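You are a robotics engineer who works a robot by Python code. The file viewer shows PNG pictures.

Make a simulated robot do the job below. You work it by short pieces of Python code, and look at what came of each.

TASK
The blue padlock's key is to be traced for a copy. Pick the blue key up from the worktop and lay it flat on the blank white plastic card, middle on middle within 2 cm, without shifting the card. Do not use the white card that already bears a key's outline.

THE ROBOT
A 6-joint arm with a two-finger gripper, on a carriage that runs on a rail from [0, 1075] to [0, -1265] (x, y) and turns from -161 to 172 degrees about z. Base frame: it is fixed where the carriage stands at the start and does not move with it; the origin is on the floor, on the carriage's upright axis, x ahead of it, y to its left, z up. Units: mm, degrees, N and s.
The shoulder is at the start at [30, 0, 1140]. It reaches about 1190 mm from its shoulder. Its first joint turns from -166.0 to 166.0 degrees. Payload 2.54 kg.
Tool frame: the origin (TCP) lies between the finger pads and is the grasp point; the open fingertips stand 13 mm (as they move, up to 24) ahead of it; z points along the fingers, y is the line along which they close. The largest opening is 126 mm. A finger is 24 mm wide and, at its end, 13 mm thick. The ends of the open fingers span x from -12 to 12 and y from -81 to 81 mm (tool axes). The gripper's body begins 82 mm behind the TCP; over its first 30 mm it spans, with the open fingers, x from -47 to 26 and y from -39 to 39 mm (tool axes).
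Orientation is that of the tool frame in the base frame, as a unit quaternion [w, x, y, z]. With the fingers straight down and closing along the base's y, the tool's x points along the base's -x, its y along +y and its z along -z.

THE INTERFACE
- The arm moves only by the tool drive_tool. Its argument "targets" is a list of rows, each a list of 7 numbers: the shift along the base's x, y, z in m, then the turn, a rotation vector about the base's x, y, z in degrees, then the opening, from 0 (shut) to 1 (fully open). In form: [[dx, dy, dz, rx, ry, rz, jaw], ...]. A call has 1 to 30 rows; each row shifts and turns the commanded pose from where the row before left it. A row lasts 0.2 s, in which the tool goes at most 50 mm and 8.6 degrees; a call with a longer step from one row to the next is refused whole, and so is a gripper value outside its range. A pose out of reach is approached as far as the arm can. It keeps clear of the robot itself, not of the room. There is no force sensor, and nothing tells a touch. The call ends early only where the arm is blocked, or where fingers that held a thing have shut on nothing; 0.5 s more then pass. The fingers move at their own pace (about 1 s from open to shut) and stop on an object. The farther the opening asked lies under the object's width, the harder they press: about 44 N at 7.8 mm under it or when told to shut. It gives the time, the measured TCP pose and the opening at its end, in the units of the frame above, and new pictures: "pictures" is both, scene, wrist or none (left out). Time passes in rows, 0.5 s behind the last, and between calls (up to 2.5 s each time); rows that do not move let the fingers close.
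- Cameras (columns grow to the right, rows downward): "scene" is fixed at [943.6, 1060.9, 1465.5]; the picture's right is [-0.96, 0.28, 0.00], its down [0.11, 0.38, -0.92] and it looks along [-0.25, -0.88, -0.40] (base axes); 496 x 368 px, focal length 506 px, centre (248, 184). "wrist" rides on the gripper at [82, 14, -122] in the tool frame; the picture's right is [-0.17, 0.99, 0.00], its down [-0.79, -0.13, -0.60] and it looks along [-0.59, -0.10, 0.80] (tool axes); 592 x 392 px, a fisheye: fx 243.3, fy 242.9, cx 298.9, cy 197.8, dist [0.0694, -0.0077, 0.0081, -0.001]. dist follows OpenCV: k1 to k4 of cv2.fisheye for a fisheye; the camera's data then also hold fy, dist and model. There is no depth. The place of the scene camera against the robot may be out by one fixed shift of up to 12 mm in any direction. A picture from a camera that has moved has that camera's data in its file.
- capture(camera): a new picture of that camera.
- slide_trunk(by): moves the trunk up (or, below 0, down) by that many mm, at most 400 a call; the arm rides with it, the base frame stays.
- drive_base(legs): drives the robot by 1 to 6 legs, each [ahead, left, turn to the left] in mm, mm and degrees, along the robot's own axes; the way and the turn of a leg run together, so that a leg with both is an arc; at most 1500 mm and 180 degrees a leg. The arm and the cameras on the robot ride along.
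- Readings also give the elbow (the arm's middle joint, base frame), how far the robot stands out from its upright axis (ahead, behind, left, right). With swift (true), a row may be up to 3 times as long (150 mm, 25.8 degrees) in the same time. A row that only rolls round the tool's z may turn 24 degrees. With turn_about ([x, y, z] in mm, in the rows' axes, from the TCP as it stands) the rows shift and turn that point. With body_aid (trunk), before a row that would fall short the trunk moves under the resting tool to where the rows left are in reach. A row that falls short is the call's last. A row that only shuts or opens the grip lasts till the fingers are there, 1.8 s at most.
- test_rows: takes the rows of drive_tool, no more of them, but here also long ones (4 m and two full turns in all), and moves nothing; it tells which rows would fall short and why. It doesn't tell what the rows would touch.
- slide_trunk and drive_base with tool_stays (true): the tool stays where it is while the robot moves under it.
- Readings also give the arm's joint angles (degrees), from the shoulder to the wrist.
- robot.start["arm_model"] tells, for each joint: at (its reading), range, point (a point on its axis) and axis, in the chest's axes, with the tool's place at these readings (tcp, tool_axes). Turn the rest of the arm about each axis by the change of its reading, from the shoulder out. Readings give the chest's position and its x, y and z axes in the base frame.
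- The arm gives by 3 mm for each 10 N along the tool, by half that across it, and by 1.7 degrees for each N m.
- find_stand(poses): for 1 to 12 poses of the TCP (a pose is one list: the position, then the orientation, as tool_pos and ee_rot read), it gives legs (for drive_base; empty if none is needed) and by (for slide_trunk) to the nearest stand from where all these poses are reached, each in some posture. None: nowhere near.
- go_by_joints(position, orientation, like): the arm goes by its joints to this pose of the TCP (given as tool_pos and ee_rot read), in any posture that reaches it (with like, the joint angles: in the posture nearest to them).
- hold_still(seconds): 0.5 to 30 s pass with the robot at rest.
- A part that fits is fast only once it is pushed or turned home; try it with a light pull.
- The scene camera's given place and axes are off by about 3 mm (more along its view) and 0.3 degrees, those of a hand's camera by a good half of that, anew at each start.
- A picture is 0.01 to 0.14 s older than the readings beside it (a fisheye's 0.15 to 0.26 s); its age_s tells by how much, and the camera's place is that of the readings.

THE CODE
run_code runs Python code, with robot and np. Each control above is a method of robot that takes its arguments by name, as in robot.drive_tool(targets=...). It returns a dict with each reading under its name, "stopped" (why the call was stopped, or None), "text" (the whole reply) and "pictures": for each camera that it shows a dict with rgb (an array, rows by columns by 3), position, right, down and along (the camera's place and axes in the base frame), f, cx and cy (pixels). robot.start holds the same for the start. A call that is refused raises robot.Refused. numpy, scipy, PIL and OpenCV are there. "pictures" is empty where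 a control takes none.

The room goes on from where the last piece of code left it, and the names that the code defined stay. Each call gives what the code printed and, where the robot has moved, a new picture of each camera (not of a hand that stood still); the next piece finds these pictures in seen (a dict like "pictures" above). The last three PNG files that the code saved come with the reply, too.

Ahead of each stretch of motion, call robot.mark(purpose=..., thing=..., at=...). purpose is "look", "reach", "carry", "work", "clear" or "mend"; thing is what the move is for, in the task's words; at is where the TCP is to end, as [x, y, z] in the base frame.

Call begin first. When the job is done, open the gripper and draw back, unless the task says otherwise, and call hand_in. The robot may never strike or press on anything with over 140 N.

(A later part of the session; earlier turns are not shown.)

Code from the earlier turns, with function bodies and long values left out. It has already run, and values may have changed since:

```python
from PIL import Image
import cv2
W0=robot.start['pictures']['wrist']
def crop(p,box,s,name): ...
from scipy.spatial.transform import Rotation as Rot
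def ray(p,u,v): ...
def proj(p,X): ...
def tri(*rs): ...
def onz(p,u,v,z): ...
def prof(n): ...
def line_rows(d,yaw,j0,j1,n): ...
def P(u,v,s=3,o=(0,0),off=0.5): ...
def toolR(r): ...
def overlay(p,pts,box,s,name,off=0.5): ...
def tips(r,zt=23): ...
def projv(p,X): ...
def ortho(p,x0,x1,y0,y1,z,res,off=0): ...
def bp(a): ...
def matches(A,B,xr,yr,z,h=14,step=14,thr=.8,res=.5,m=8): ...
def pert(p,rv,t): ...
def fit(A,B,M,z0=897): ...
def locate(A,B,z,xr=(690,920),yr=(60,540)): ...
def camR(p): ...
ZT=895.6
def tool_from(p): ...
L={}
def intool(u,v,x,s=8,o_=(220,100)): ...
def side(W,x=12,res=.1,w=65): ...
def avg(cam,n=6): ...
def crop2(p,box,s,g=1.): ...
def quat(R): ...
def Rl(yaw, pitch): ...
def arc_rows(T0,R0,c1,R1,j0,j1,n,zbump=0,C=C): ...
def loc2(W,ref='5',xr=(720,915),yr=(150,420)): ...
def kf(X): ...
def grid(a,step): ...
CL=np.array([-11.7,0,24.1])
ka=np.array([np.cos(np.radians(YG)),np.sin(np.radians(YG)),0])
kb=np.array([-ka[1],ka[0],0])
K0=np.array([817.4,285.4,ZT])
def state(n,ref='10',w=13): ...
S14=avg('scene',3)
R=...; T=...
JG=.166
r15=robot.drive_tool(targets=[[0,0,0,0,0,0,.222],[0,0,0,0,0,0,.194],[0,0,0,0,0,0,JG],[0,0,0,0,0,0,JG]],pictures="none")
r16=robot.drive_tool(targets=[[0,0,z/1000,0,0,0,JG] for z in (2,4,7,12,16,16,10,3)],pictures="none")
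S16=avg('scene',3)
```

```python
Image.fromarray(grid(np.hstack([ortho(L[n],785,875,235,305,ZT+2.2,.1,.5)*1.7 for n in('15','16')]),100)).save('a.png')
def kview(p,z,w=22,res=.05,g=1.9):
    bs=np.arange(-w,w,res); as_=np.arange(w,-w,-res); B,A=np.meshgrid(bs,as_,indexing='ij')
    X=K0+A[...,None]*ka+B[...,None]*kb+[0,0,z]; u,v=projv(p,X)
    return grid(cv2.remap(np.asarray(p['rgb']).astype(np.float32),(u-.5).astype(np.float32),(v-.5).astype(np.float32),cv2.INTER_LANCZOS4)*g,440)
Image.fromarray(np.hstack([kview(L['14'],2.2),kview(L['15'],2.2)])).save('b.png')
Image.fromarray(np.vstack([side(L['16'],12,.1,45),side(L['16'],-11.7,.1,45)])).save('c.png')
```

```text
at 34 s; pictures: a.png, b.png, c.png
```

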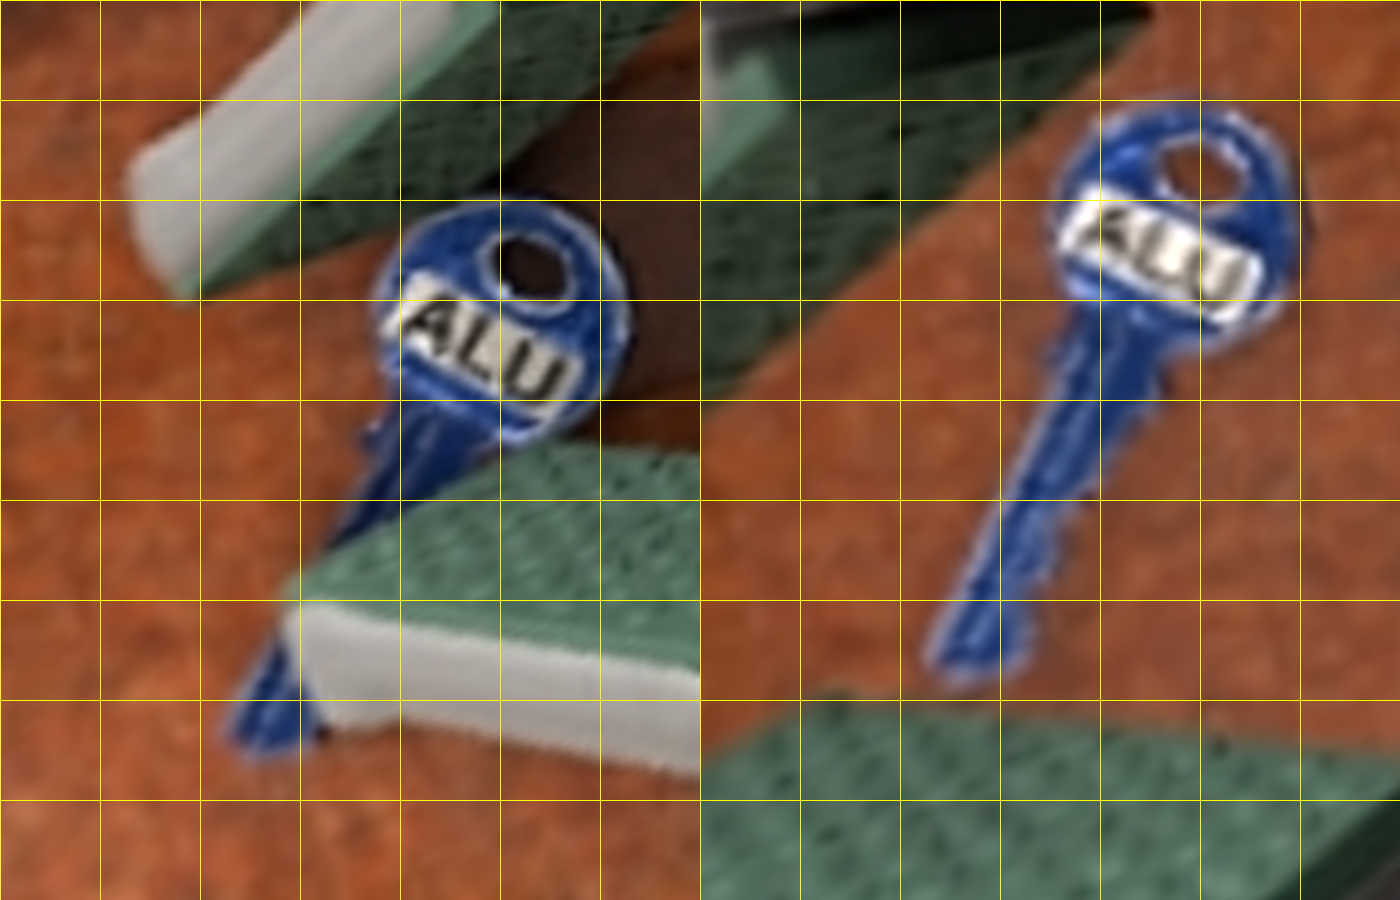

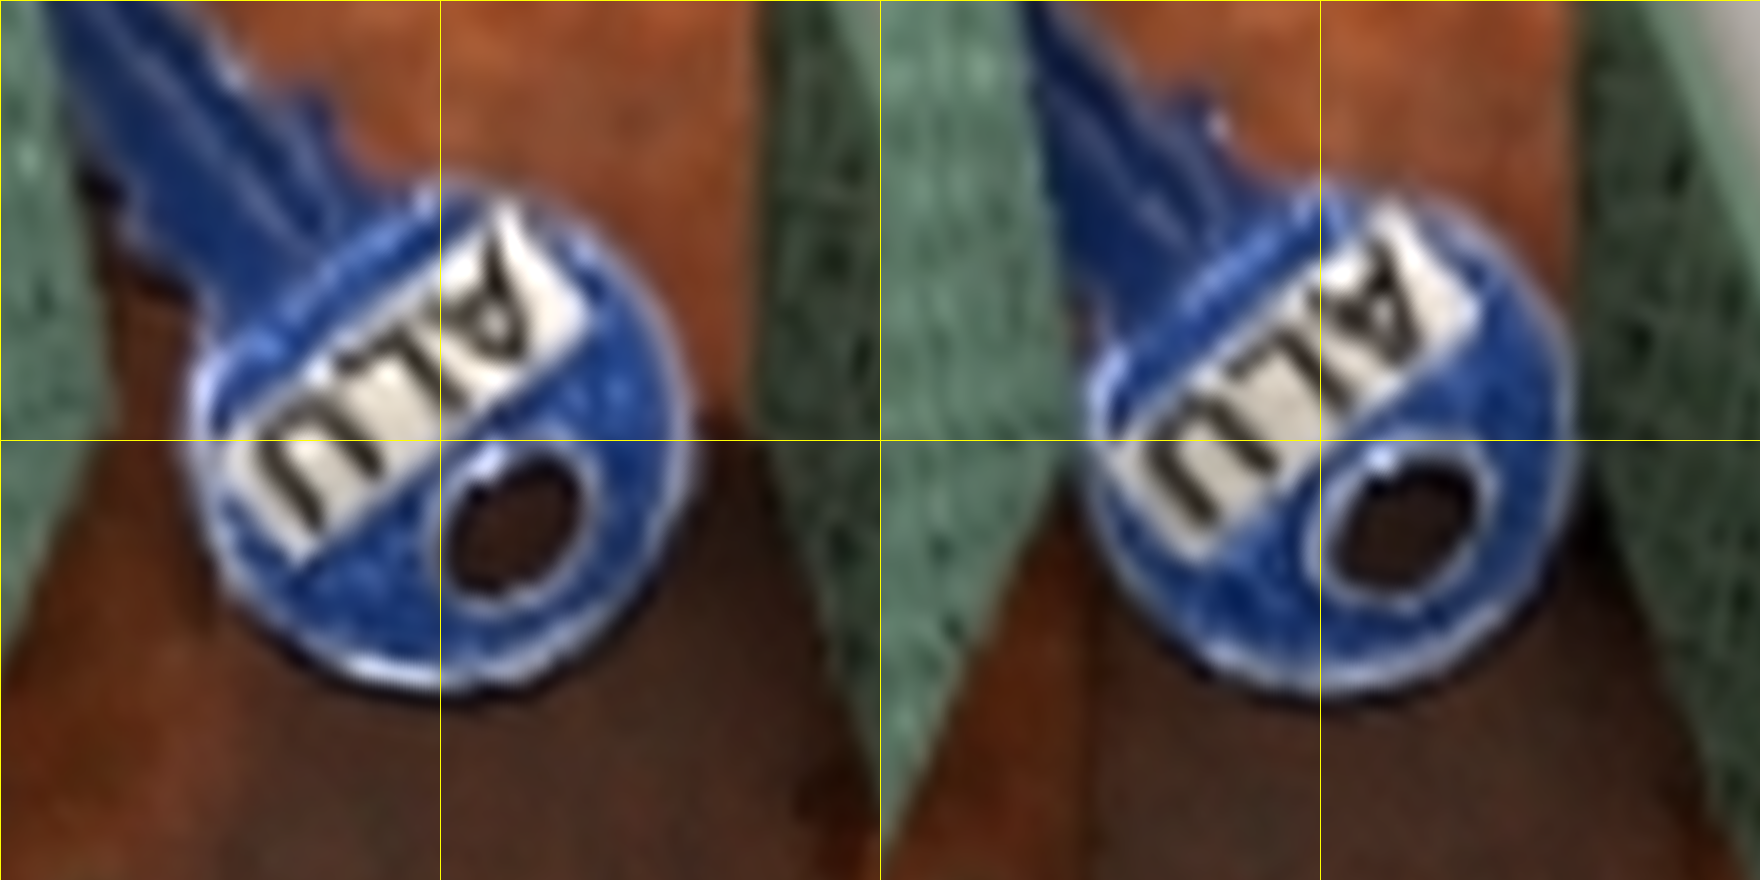

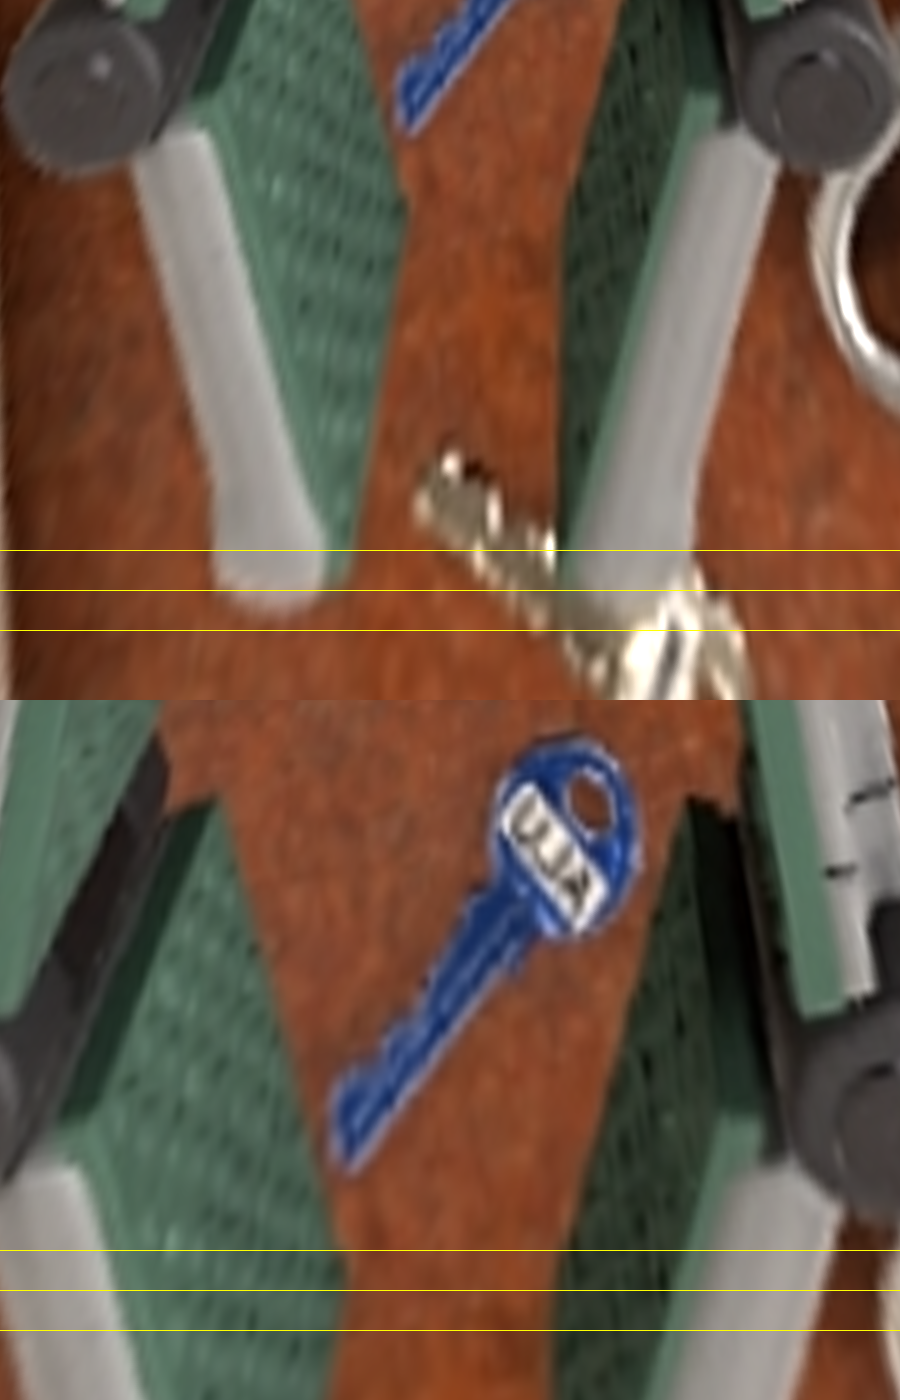

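```python
b=state('16','13')
print(b['age_s'])
Image.fromarray(grid(np.hstack([ortho(L[n],500,880,180,440,ZT,.4,.5)*1.5 for n in('9','16')]),50)).save('a.png')
Image.fromarray(grid(np.hstack([ortho(L[n],500,880,180,440,ZT+22,.4,.5)*1.5 for n in('9','16')]),50)).save('b.png')
for z in (896,900):
    print(z,'edge W0',[onz(W0,u/3,v/3,z) for u,v in[(660,707),(780,694),(880,684),(1192,643),(1420,606)]],'card',onz(W0,954/3,781/3,z+1))
```

```text
[-0.14  0.07 -0.    1.39  3.18 -2.81] 0.046 tcp [811.84 300.13 985.47] yaw 20.11 roll 0.18 pitch 67.89
corners [array([12.79, -2.15, 69.92]), array([-13.21,  -2.21,  70.  ])]
0.19
896 edge W0 [array([ 560.9, -524. ,  896. ]), array([ 560.9, -435.5,  896. ]), array([ 562.5, -367.5,  896. ]), array([ 563.7, -159.6,  896. ]), array([563.5,  16. , 896. ])] card [ 670.7 -331.1  897. ]
900 edge W0 [array([ 557.2, -521.4,  900. ]), array([ 557.2, -434. ,  900. ]), array([ 558.7, -366.7,  900. ]), array([ 560. , -161.2,  900. ]), array([559.8,  12.4, 900. ])] card [ 665.7 -330.7  901. ]
at 34 s; pictures: a.png, b.png
```

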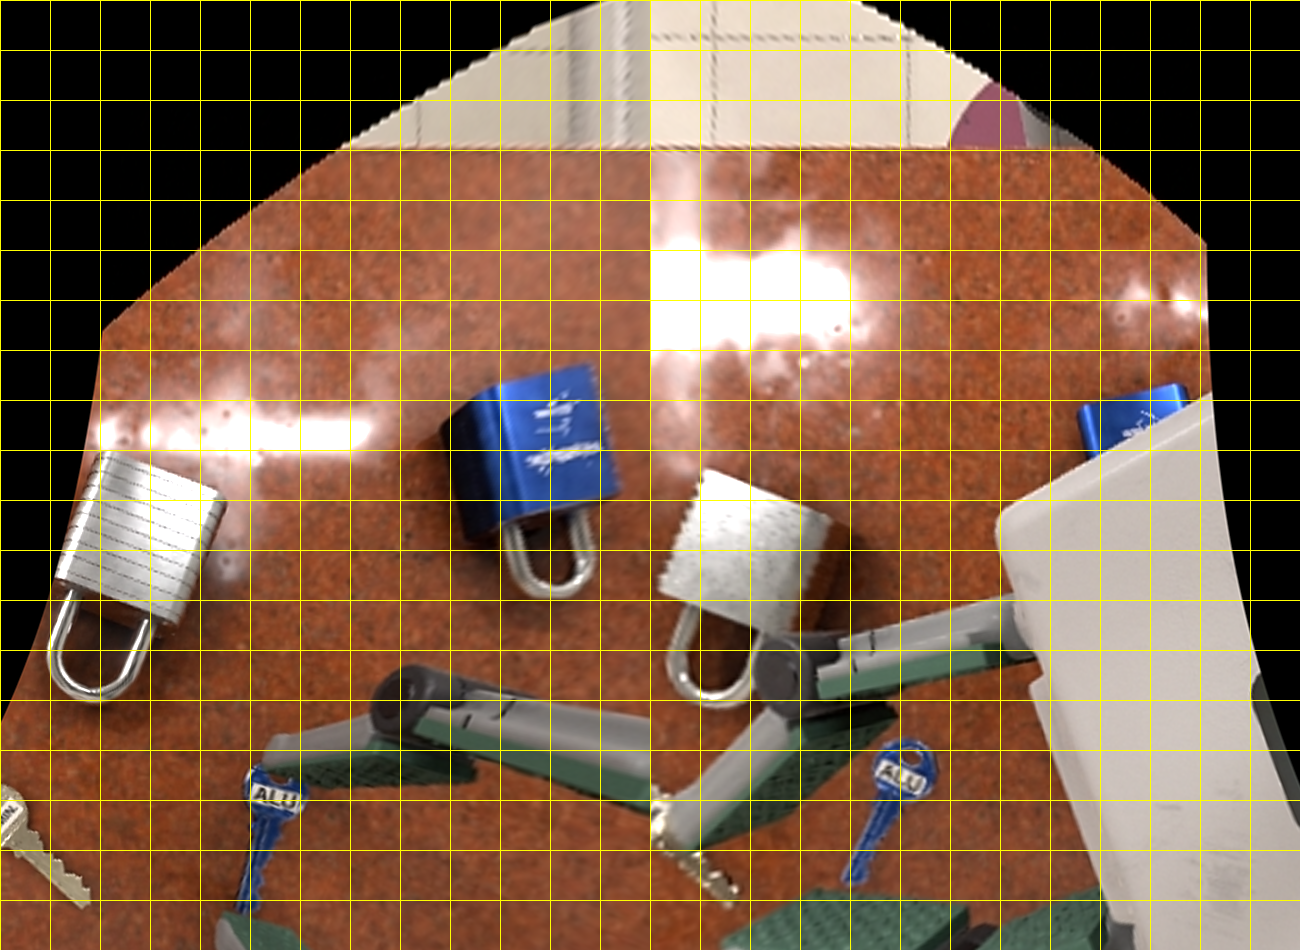

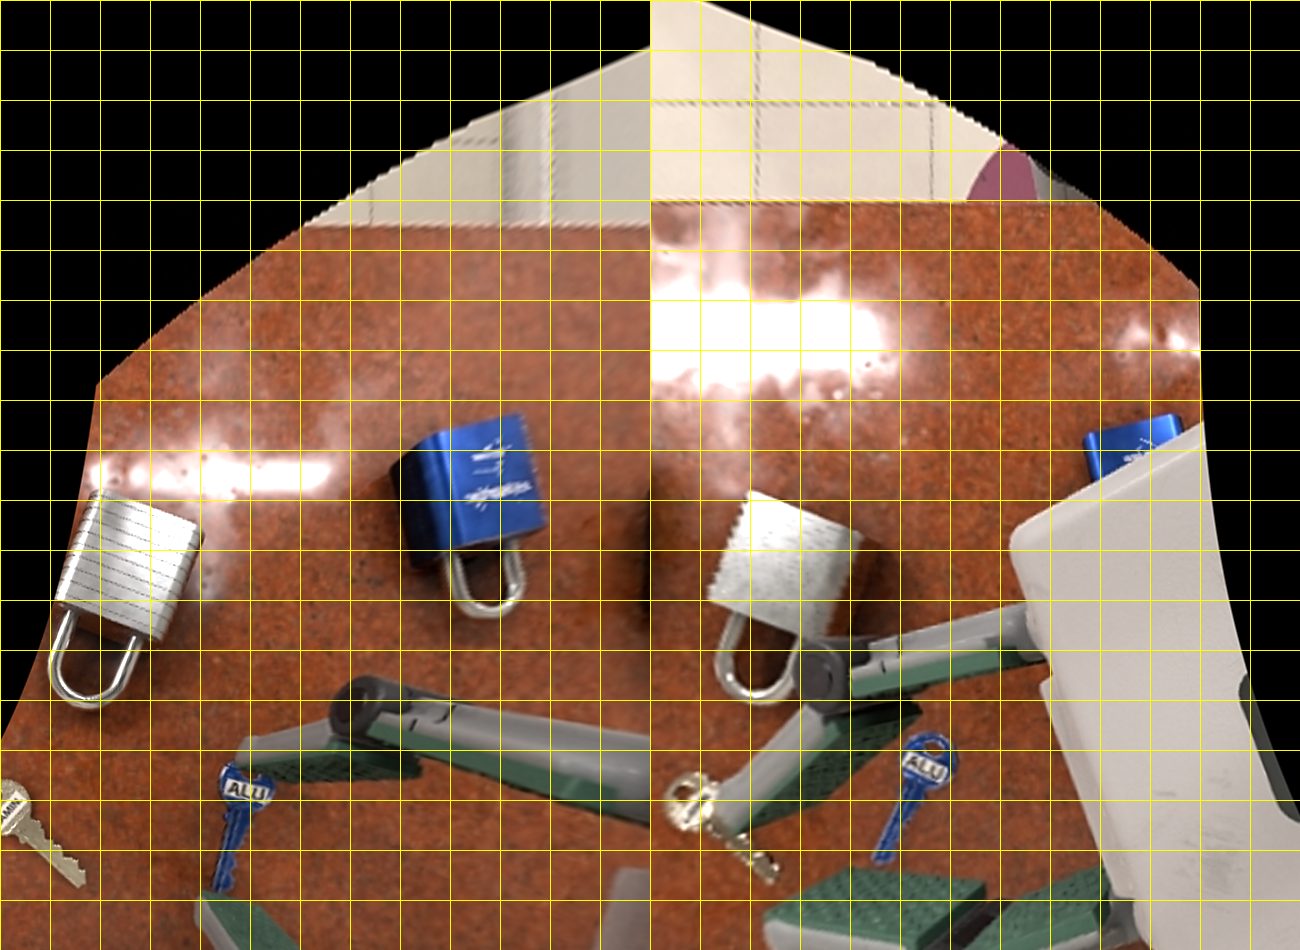

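```python
def setk(x,y,yaw):
    global ka,kb,K0
    ka=np.array([np.cos(np.radians(yaw)),np.sin(np.radians(yaw)),0]); kb=np.array([-ka[1],ka[0],0]); K0=np.array([x,y,ZT])
def ik(T,R,yb):
    w=T-235.7*R[:,2]-[30,yb,1140]; a=np.arctan2(w[1],w[0]); r=np.hypot(w[0],w[1])-100; D=np.hypot(r,w[2])
    q2=np.arctan2(r,w[2])-np.arccos((447**2+D*D-413**2)/(2*447*D)); q4=np.arctan2(r-447*np.sin(q2),w[2]-447*np.cos(q2))%(2*np.pi)
    Q=Rot.from_euler('z',-a).as_matrix()@R; z=Q[:,2]
    return np.degrees([-a,q2,q4,np.arctan2(z[1],-z[2]),np.arccos(z[0]),np.arctan2(Q[0,1],-Q[0,0])])
print(ik(np.array(r16['tool_pos']),toolR(r16),298))
setk(807.7,282.7,64)
for c,y,p,yb in[(K0-11*kb+[0,0,25],64,52,298),(K0-11*kb,64,52,-232),([645,308,ZT],88,52,-232),([638,308,ZT],88,81,-232),([638,308,ZT+60],88,81,-232)]:
    R=Rl(y,p); print(ik(np.array(c)-R@CL,R,yb))
T,R=tool_from(L['16'])
rows,Tend=arc_rows(T,R,K0-11*kb+[0,0,24],Rl(64,52),.14,.14,8,C=CL)
t=robot.test_rows(targets=rows)['text']; print(t,max(np.linalg.norm(r[3:6]) for r in rows))
assert t.startswith('every')
robot.mark(purpose="mend",thing="blue key",at=Tend.tolist())
r17=robot.drive_tool(targets=rows); print(r17['tool_pos'],r17['stopped'])
r18=robot.drive_base(legs=[[0,-530,0]],tool_stays=True); print(r18['text'])
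b=state('18','16',9)
Image.fromarray(crop2(b,(235,135,365,235),11,1.6)).save('a.png')
Image.fromarray(kview(b,2.2,44,.1)).save('b.png')
```

```text
[-16.1  55.5 139.8 -67.7  86.1 -91.5]
[  -6.2   45.4  151.8  -34.3   48.2 -134.3]
[ -44.4   68.6  125.3  -50.3   74.6 -102.4]
[ -52.6   53.2  146.1  -46.2   62.9 -113.6]
[-57.2  64.5 158.8 -79.6  59.6 -95.3]
[-57.2  57.3 154.7 -79.6  59.6 -95.3]
every row is in reach 7.034173873418895
[806.9, 282.3, 946.3] None
time: 47.2
tool_pos: [806.0, 285.5, 947.0]
ee_rot: [0.097, 0.877, -0.202, 0.426]
finger_gap: 16.1
joint angles: [-44.5, 65.7, 0.0, 124.0, -50.0, 74.4, -102.5]
elbow: [323.9, 56.0, 1323.1]
trunk travel left (down, up): [-360.0, 130.0]
robot x, y, heading: [-0.9, -227.6, 0.0]
stands out: [836.0, 238.0, 1532.0, 1269.0]
chest position: [0.5, -227.1, 1139.4]
chest axes: [[1.0, -0.0039, 0.0], [0.0039, 1.0, 0.0], [0.0, 0.0, 1.0]]
[-0.41  0.01 -0.05  0.65  2.7  -3.53] 0.055 tcp [805.85 287.28 943.32] yaw 63.99 roll 0.33 pitch 51.84
corners [array([12.17, -8.05, 23.57]), array([-5.83, -8.05, 23.68])]
at 47 s; pictures: scene, wrist, a.png, b.png
```

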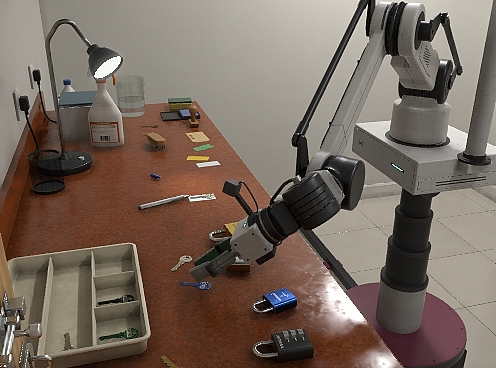

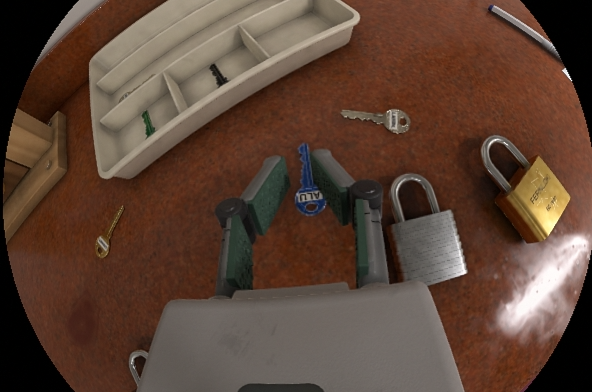

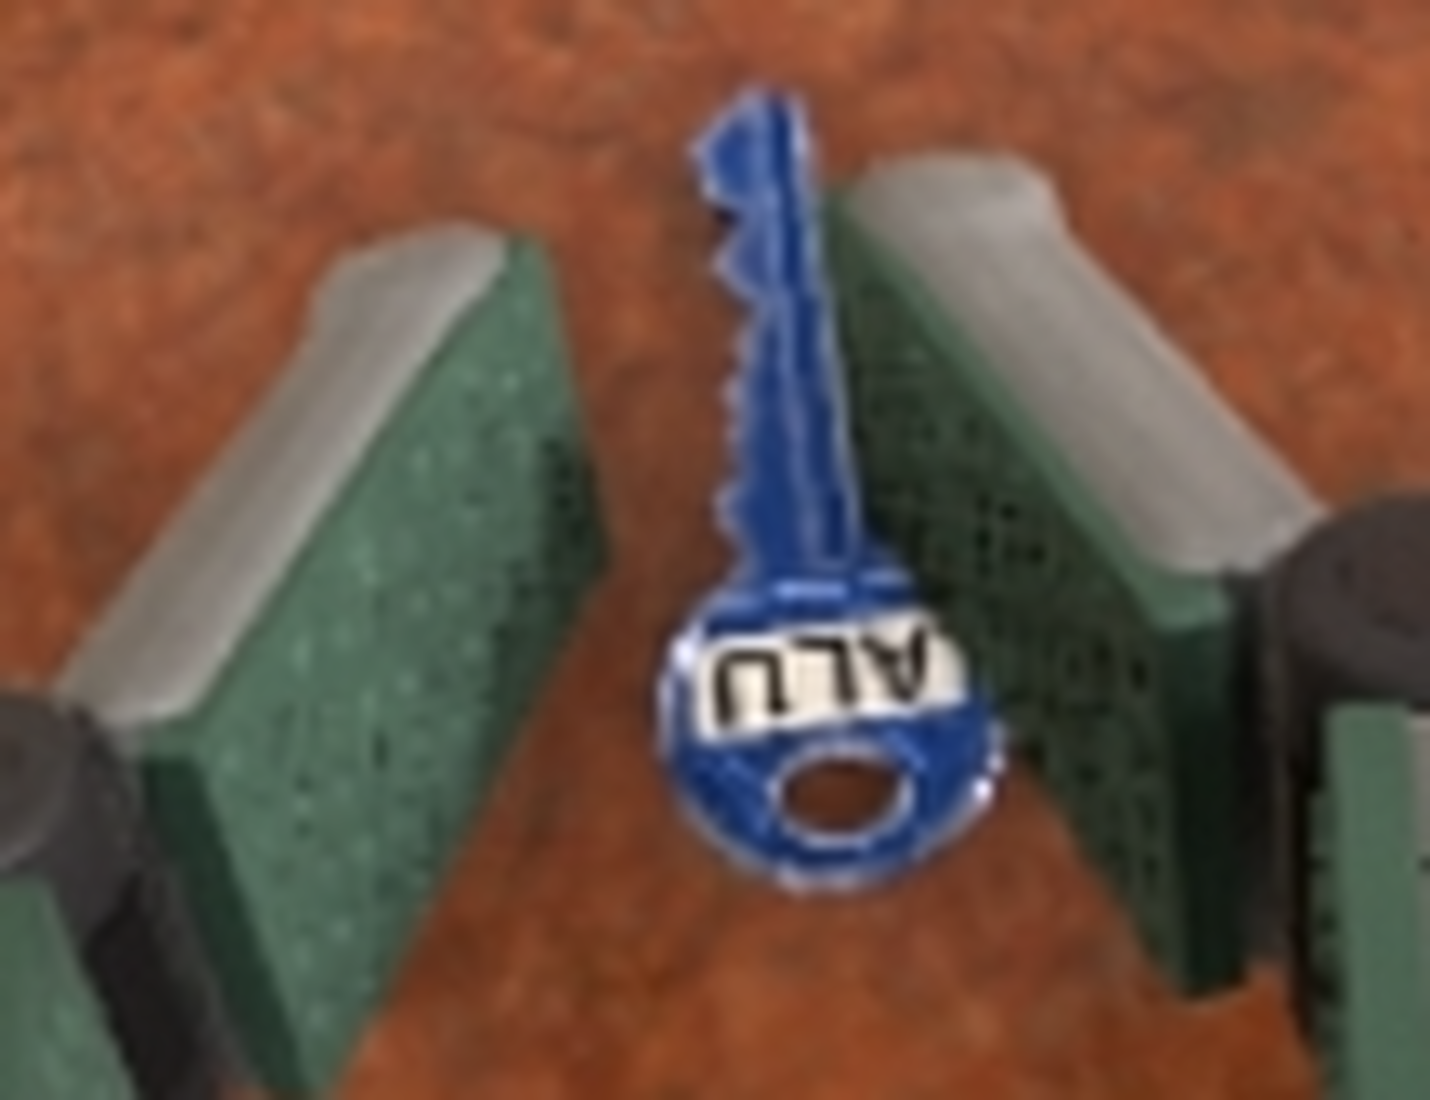

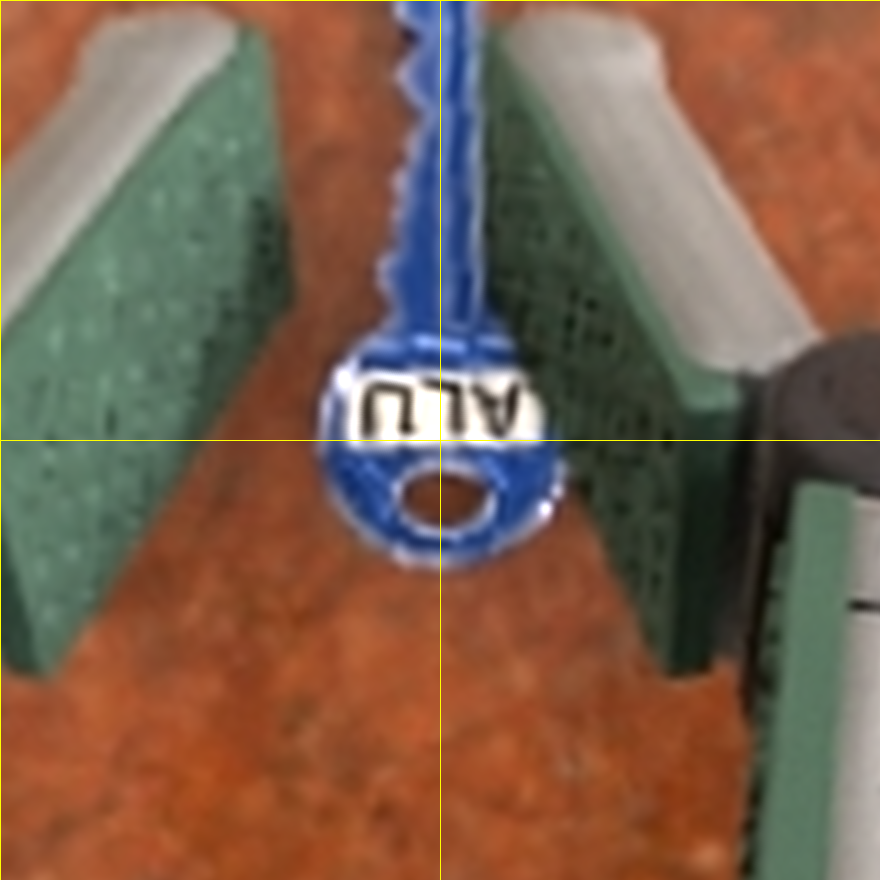

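```python
d=(-3.5*ka-4.45*kb)/1000
robot.mark(purpose="reach",thing="blue key",at=[808.5,280.4,924])
r19=robot.drive_tool(targets=[[d[0]*.6,d[1]*.6,-.008,0,0,0,.14],[d[0]*.4,d[1]*.4,-.010,0,0,0,.14],[0,0,-.0045,0,0,0,.14],[0,0,-.0018,0,0,0,.14]]); print(r19['tool_pos'],r19['chest axes'],r19['stopped'])
b=state('19','18',9)
Image.fromarray(crop2(b,(235,135,365,235),11,1.6)).save('a.png')
```

```text
[808.4, 280.7, 924.1] [[1.0, -0.0039, 0.0001], [0.0039, 1.0, 0.0001], [-0.0001, -0.0001, 1.0]] None
[-0.2   0.14 -0.07 -0.19  1.94 -1.3 ] 0.043 tcp [808.55 281.66 921.57] yaw 64.03 roll 0.28 pitch 51.86
corners [array([  8.33, -12.94,   1.84]), array([ -9.67, -12.95,   1.93])]
at 48 s; pictures: scene, wrist, a.png
```

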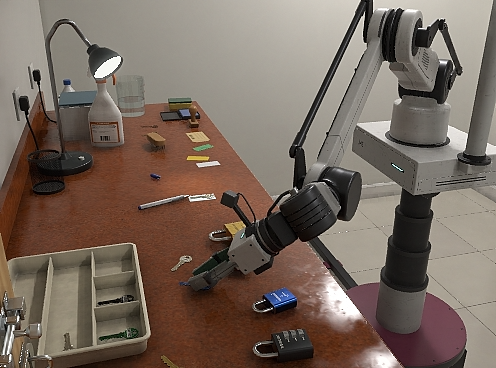

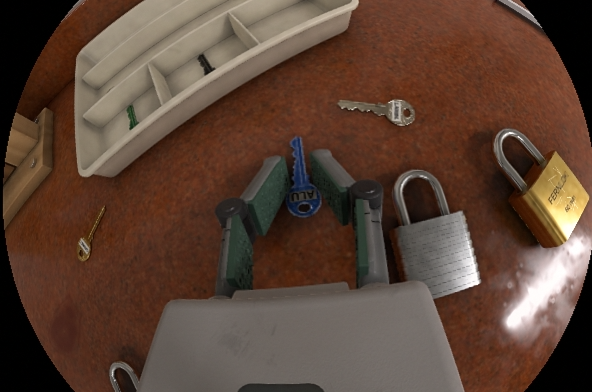

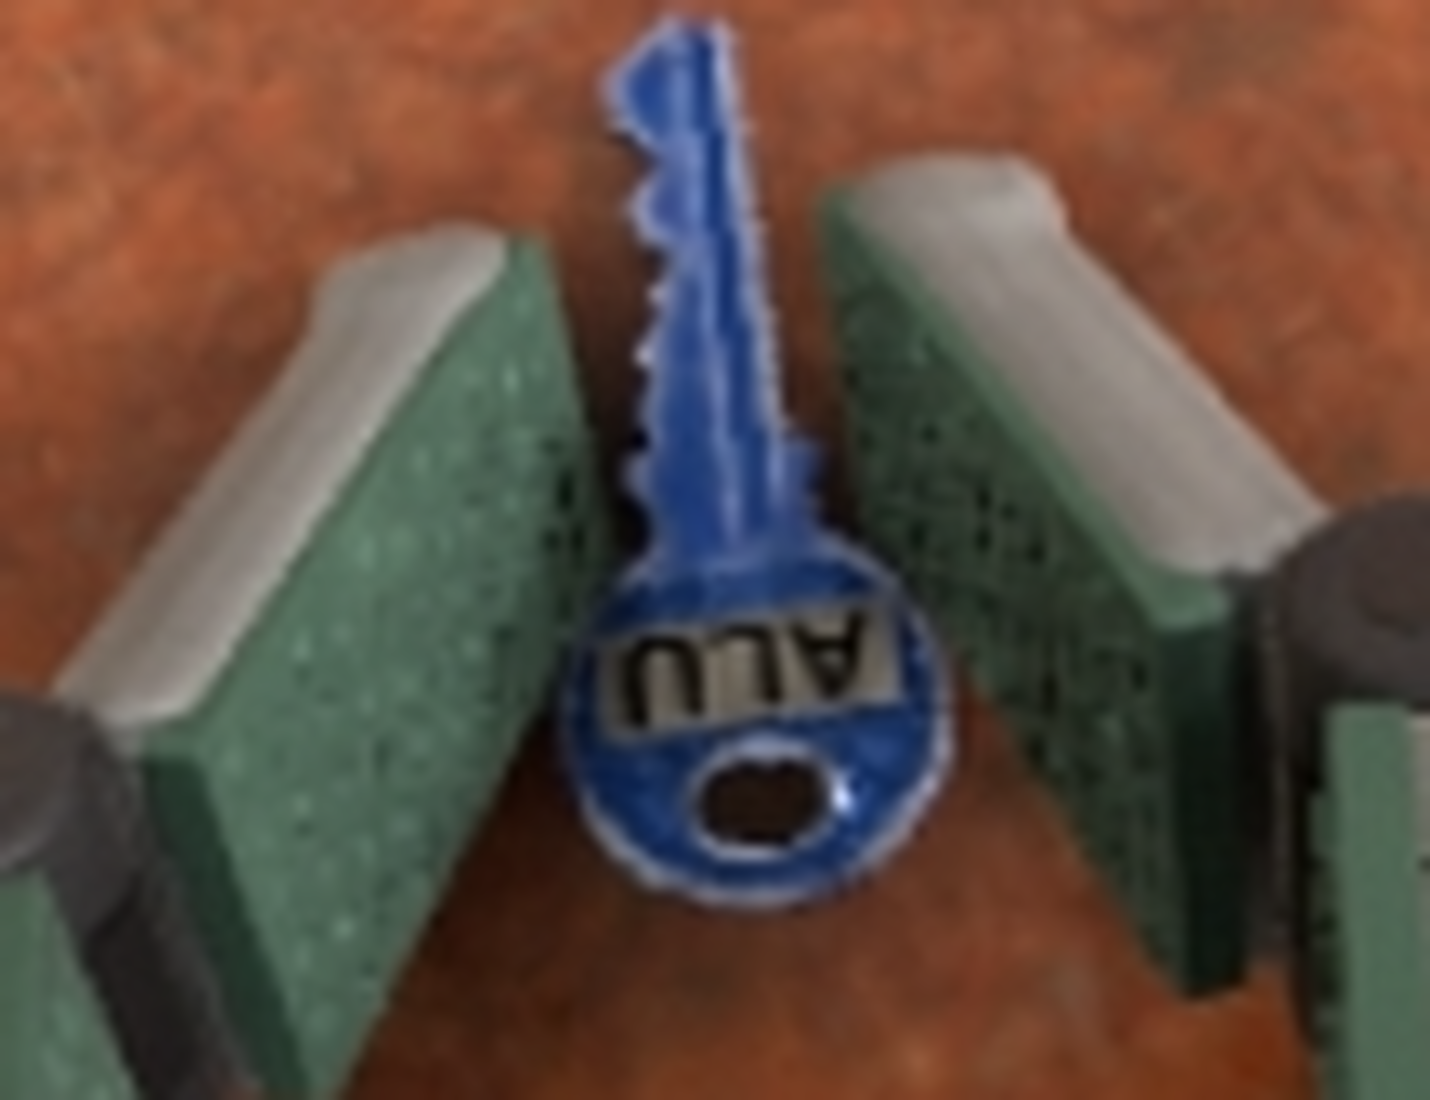

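```python
b=state('19','18',9); T,R=tool_from(b); c0=(T+R@CL)[:2]
B=np.array([c0,c0+60*kb[:2],[735,312],[640,312]])
t=np.linspace(0,1,400)[:,None]; cur=(1-t)**3*B[0]+3*(1-t)**2*t*B[1]+3*(1-t)*t*t*B[2]+t**3*B[3]
sl=np.r_[0,np.cumsum(np.linalg.norm(np.diff(cur,axis=0),axis=1))]; g=np.gradient(cur,axis=0); yw=np.degrees(np.arctan2(-g[:,1],-g[:,0]))+90
s=np.r_[0,prof(18)]*sl[-1]; ys=np.interp(s,sl,yw)
Ts=[np.array([np.interp(k,sl,cur[:,0]),np.interp(k,sl,cur[:,1]),ZT])-Rl(y,52)@CL for k,y in zip(s,ys)]
rows=[[*((Ts[i+1]-Ts[i])/1000),0,0,ys[i+1]-ys[i],.14] for i in range(18)]
print(robot.test_rows(targets=rows)['text'])
robot.mark(purpose="work",thing="blue key",at=Ts[-1].tolist())
r20=robot.drive_tool(targets=rows); print(r20['text'])
W20=avg('wrist',2); Image.fromarray(crop2(W20,(235,125,365,235),10,1.6)).save('a.png')
```

```text
[-0.2   0.14 -0.07 -0.19  1.94 -1.3 ] 0.044 tcp [808.54 281.65 921.57] yaw 64.03 roll 0.27 pitch 51.86
corners [array([  8.32, -12.94,   1.84]), array([ -9.68, -12.95,   1.93])]
every row is in reach
time: 52.3
tool_pos: [627.6, 310.3, 923.4]
ee_rot: [-0.003, 0.899, 0.0, 0.438]
finger_gap: 16.1
joint angles: [-52.7, 51.9, 0.0, 147.0, -45.2, 61.1, -115.3]
elbow: [246.3, 51.9, 1413.4]
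joints allow a turn about the tool's z of: [280.0, -50.0]
trunk travel left (down, up): [-360.0, 130.0]
robot x, y, heading: [-0.9, -227.6, 0.0]
stands out: [653.0, 238.0, 1532.0, 1269.0]
chest position: [0.4, -227.3, 1139.4]
chest axes: [[1.0, -0.0039, 0.0001], [0.0039, 1.0, 0.0002], [-0.0001, -0.0002, 1.0]]
at 52 s; pictures: scene, wrist, a.png
```

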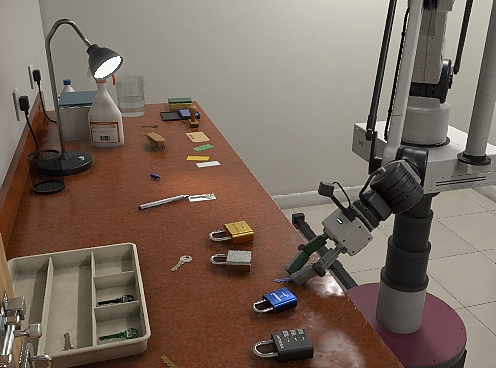

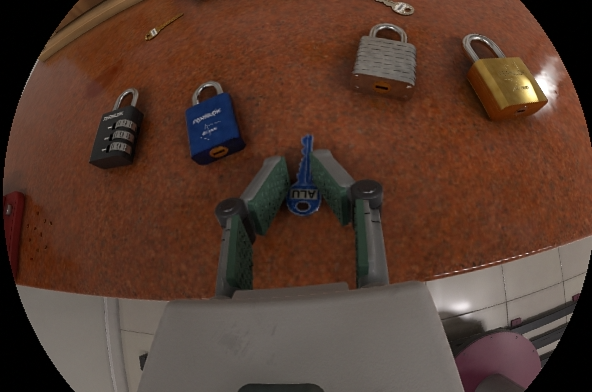

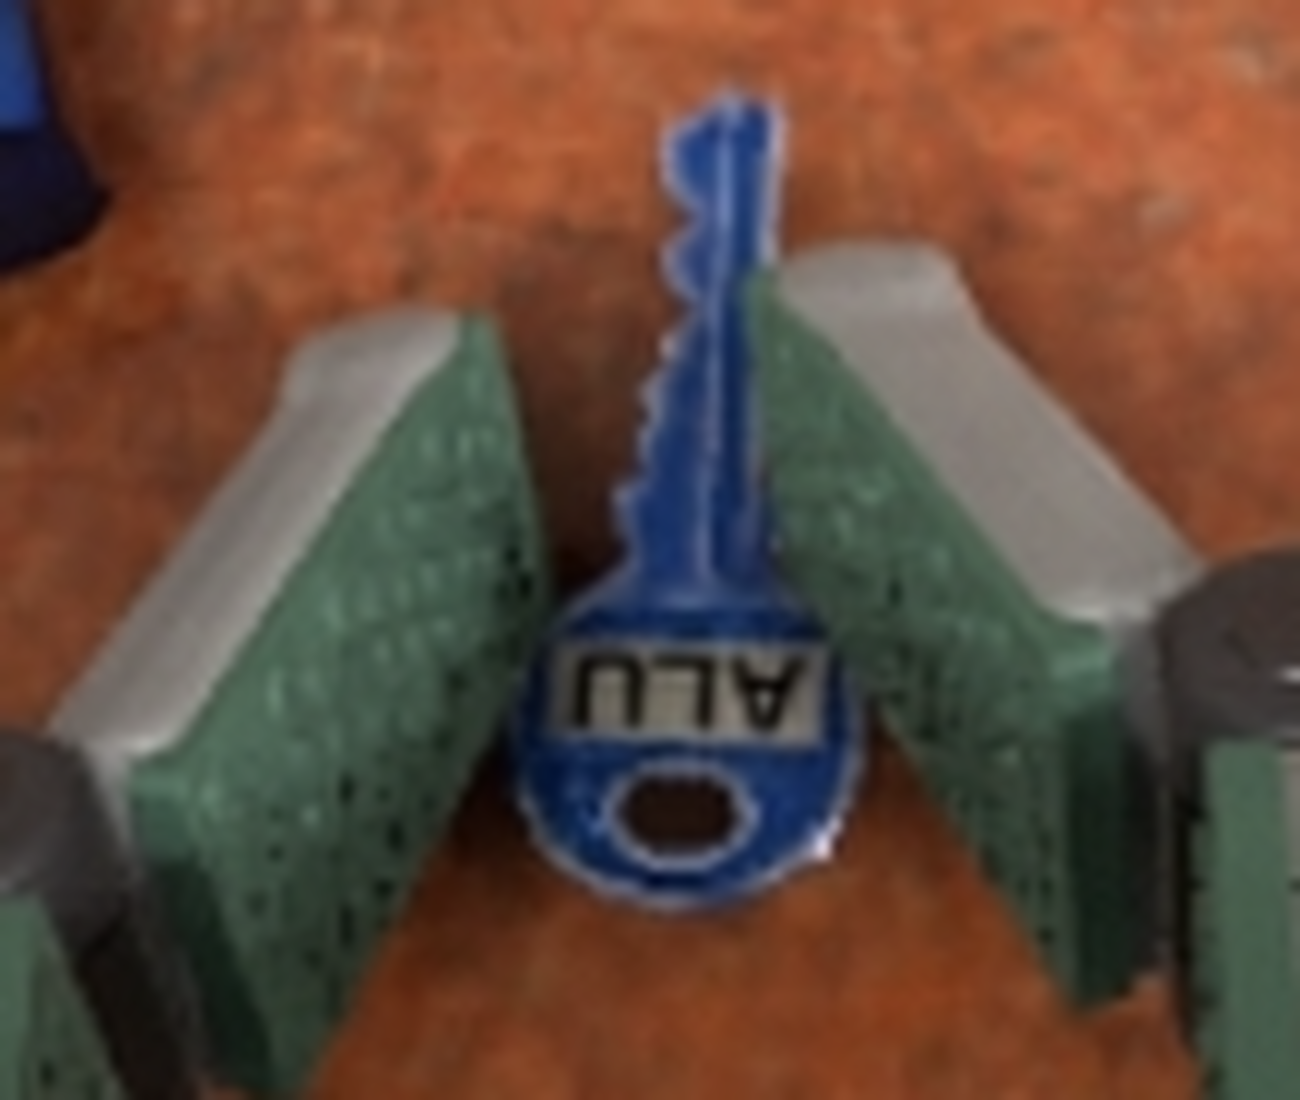

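```python
XR=(575,860); YR=(130,470)
def loc2(W,ref):
    b,x,e=locate(L[ref],W,ZT,XR,YR); b,x2,e=locate(L[ref],b,ZT,XR,YR); return b,x+x2,e
setk(628,311,90)
for ref in('9','16','18'): b=state('20',ref,9)
Image.fromarray(grid(ortho(b,540,720,260,380,ZT+2.2,.2,.5)*1.7,50)).save('a.png')
Image.fromarray(kview(b,2.2,22,.05)).save('b.png')
S20=avg('scene',3); Image.fromarray(crop2(S20,(255,170,395,310),9,1.6)).save('c.png')
```

```text
[ 0.1   0.06 -0.   -3.15  0.67 -1.78] 0.109 tcp [624.63 311.75 921.79] yaw 90.07 roll -0.24 pitch 51.81
corners [array([ 9.87, -8.33,  2.13]), array([-8.13, -8.36,  2.06])]
[-0.02 -0.04 -0.05 -2.51  1.38 -2.99] 0.052 tcp [625.52 312.12 920.62] yaw 90.02 roll -0.12 pitch 51.91
corners [array([10.18, -9.26,  0.96]), array([-7.82, -9.27,  0.92])]
[-0.09 -0.05 -0.19 -2.27  1.78 -3.3 ] 0.217 tcp [625.84 312.23 920.3 ] yaw 89.88 roll -0.04 pitch 51.92
corners [array([10.22, -9.61,  0.63]), array([-7.78, -9.57,  0.62])]
at 52 s; pictures: a.png, b.png, c.png
```

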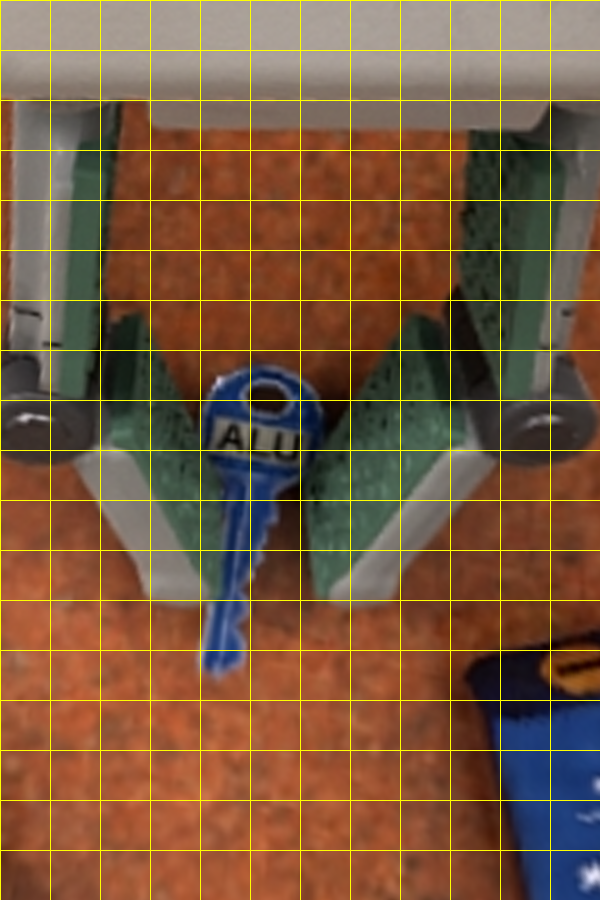

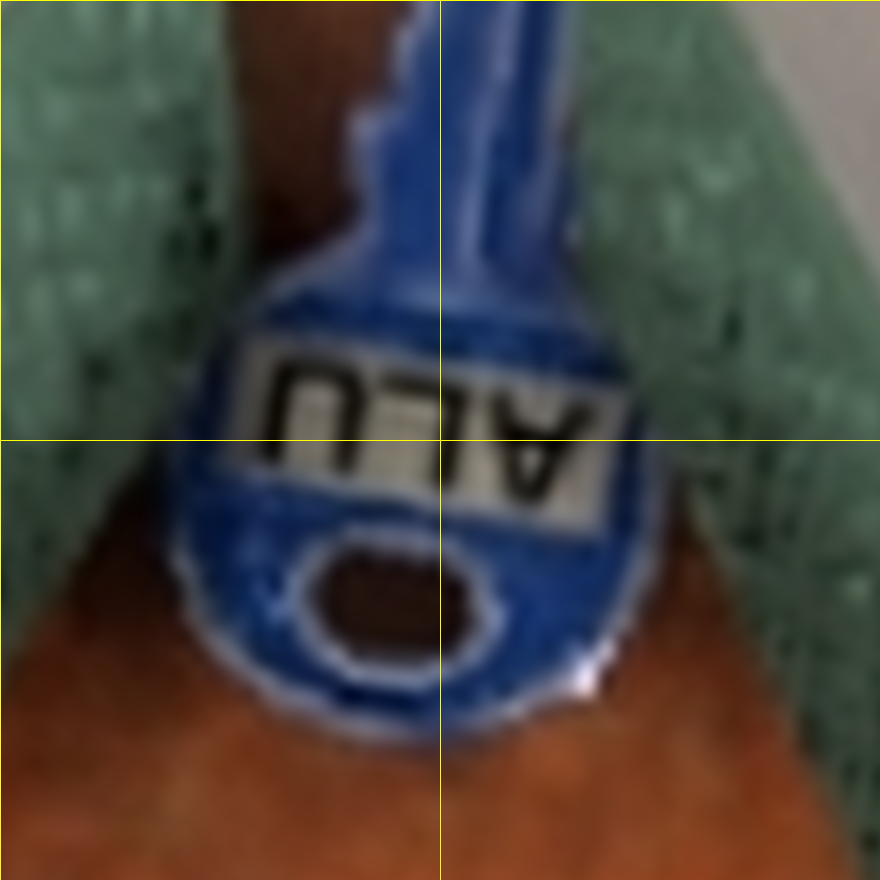

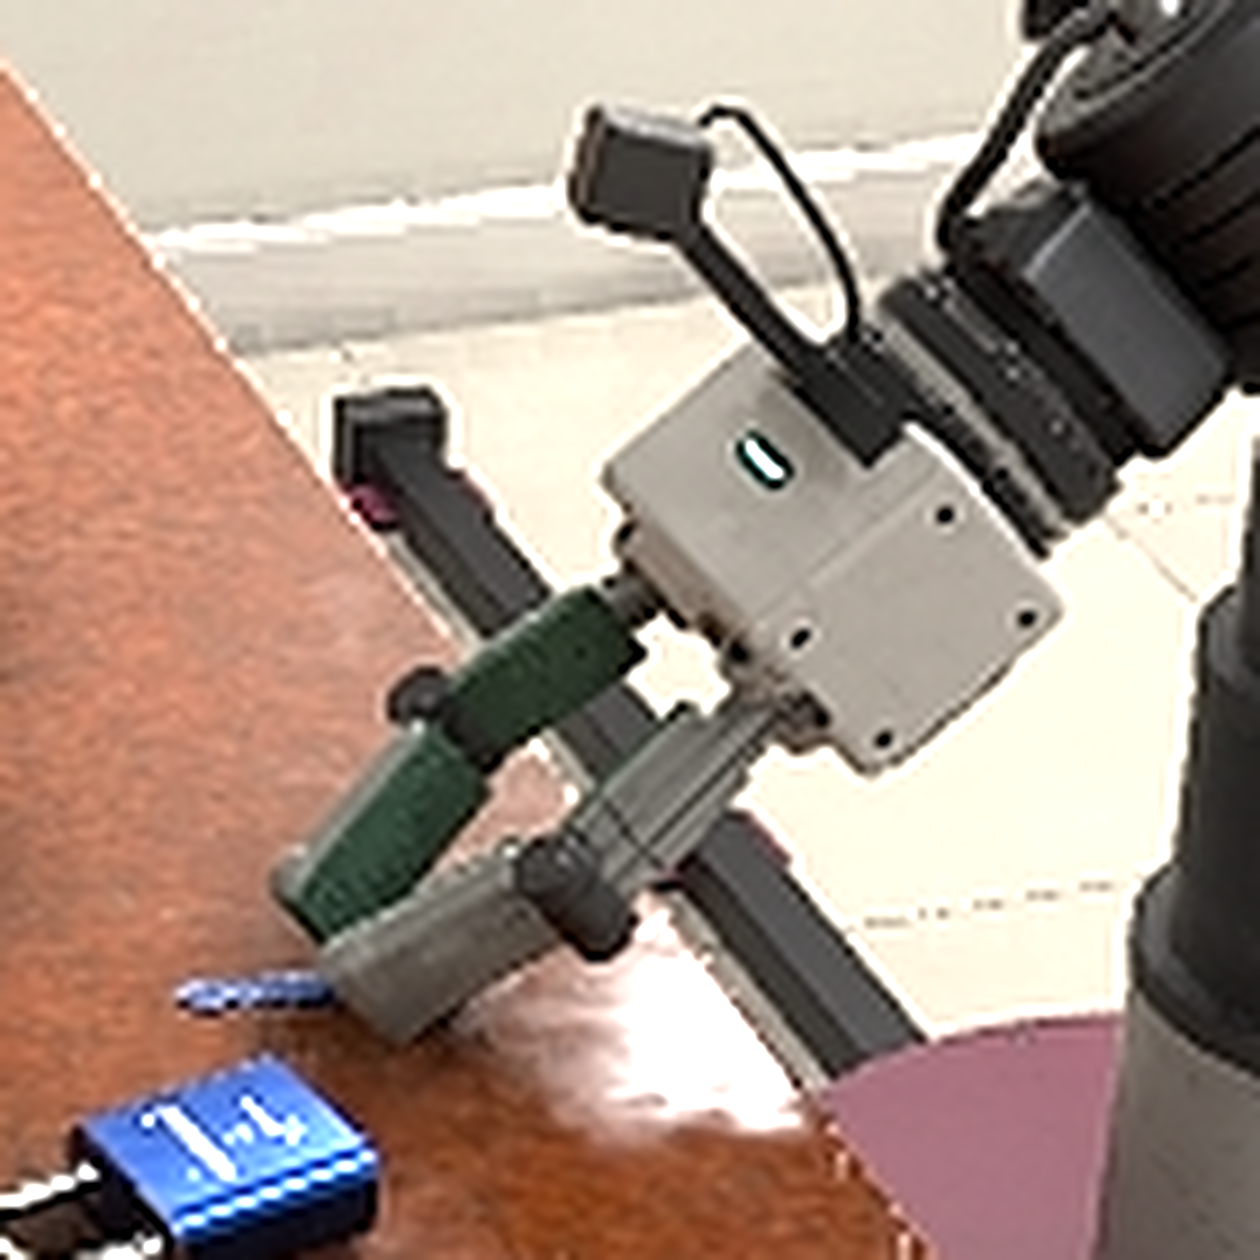

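```python
b=state('20','16',9); T,R=tool_from(b)
setk(624.9,312.2,80); PG=83
T0=T+[0,0,-1.5+5]
arc,Tend=arc_rows(T0,Rl(90,52),K0-7*kb+[0,0,7],Rl(80,PG),.28,.28,7,zbump=2,C=CL)
rows=[[0,0,.005,0,0,0,.22]]+arc
t=robot.test_rows(targets=rows+[[0,0,-.009,0,0,0,.28]])['text']; print(t); assert t.startswith('every')
robot.mark(purpose="reach",thing="blue key",at=Tend.tolist())
r21=robot.drive_tool(targets=rows); print(r21['text'])
XR=(575,800)
b=state('21','16'); b=state('21','20')
Image.fromarray(kview(b,2.2,22,.05)).save('b.png')
S21=avg('scene',3); Image.fromarray(crop2(S21,(255,200,425,320),9,1.6)).save('c.png')
```

```text
[-0.01 -0.04 -0.05 -2.52  1.36 -2.98] 0.051 tcp [625.51 312.12 920.63] yaw 90.02 roll -0.13 pitch 51.91
corners [array([10.18, -9.26,  0.97]), array([-7.83, -9.26,  0.93])]
every row is in reach
time: 54.2
tool_pos: [611.5, 313.2, 920.1]
ee_rot: [0.055, 0.749, -0.066, 0.657]
finger_gap: 34.1
joint angles: [-59.0, 65.2, 0.0, 155.4, -81.9, 68.8, -92.7]
elbow: [244.6, 120.5, 1324.6]
joints allow a turn about the tool's z of: [260.0, -80.0]
trunk travel left (down, up): [-360.0, 130.0]
robot x, y, heading: [-0.9, -227.6, 0.0]
stands out: [641.0, 238.0, 1532.0, 1269.0]
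chest position: [0.6, -227.0, 1139.3]
chest axes: [[1.0, -0.0038, -0.0001], [0.0038, 1.0, -0.0001], [0.0001, 0.0001, 1.0]]
[ 0.11  0.8   0.33 -3.43  1.98  0.21] 0.03 tcp [607.86 315.88 917.61] yaw 80.39 roll -0.12 pitch 81.61
corners [array([13.85, -4.62,  6.94]), array([-12.15,  -4.79,   6.89])]
[ 0.02  0.76  0.33 -3.32  2.15 -0.05] 0.06 tcp [608.03 315.9  917.42] yaw 80.39 roll -0.04 pitch 81.66
corners [array([13.87, -4.8 ,  6.76]), array([-12.13,  -4.98,   6.74])]
at 54 s; pictures: scene, wrist, b.png, c.png
```

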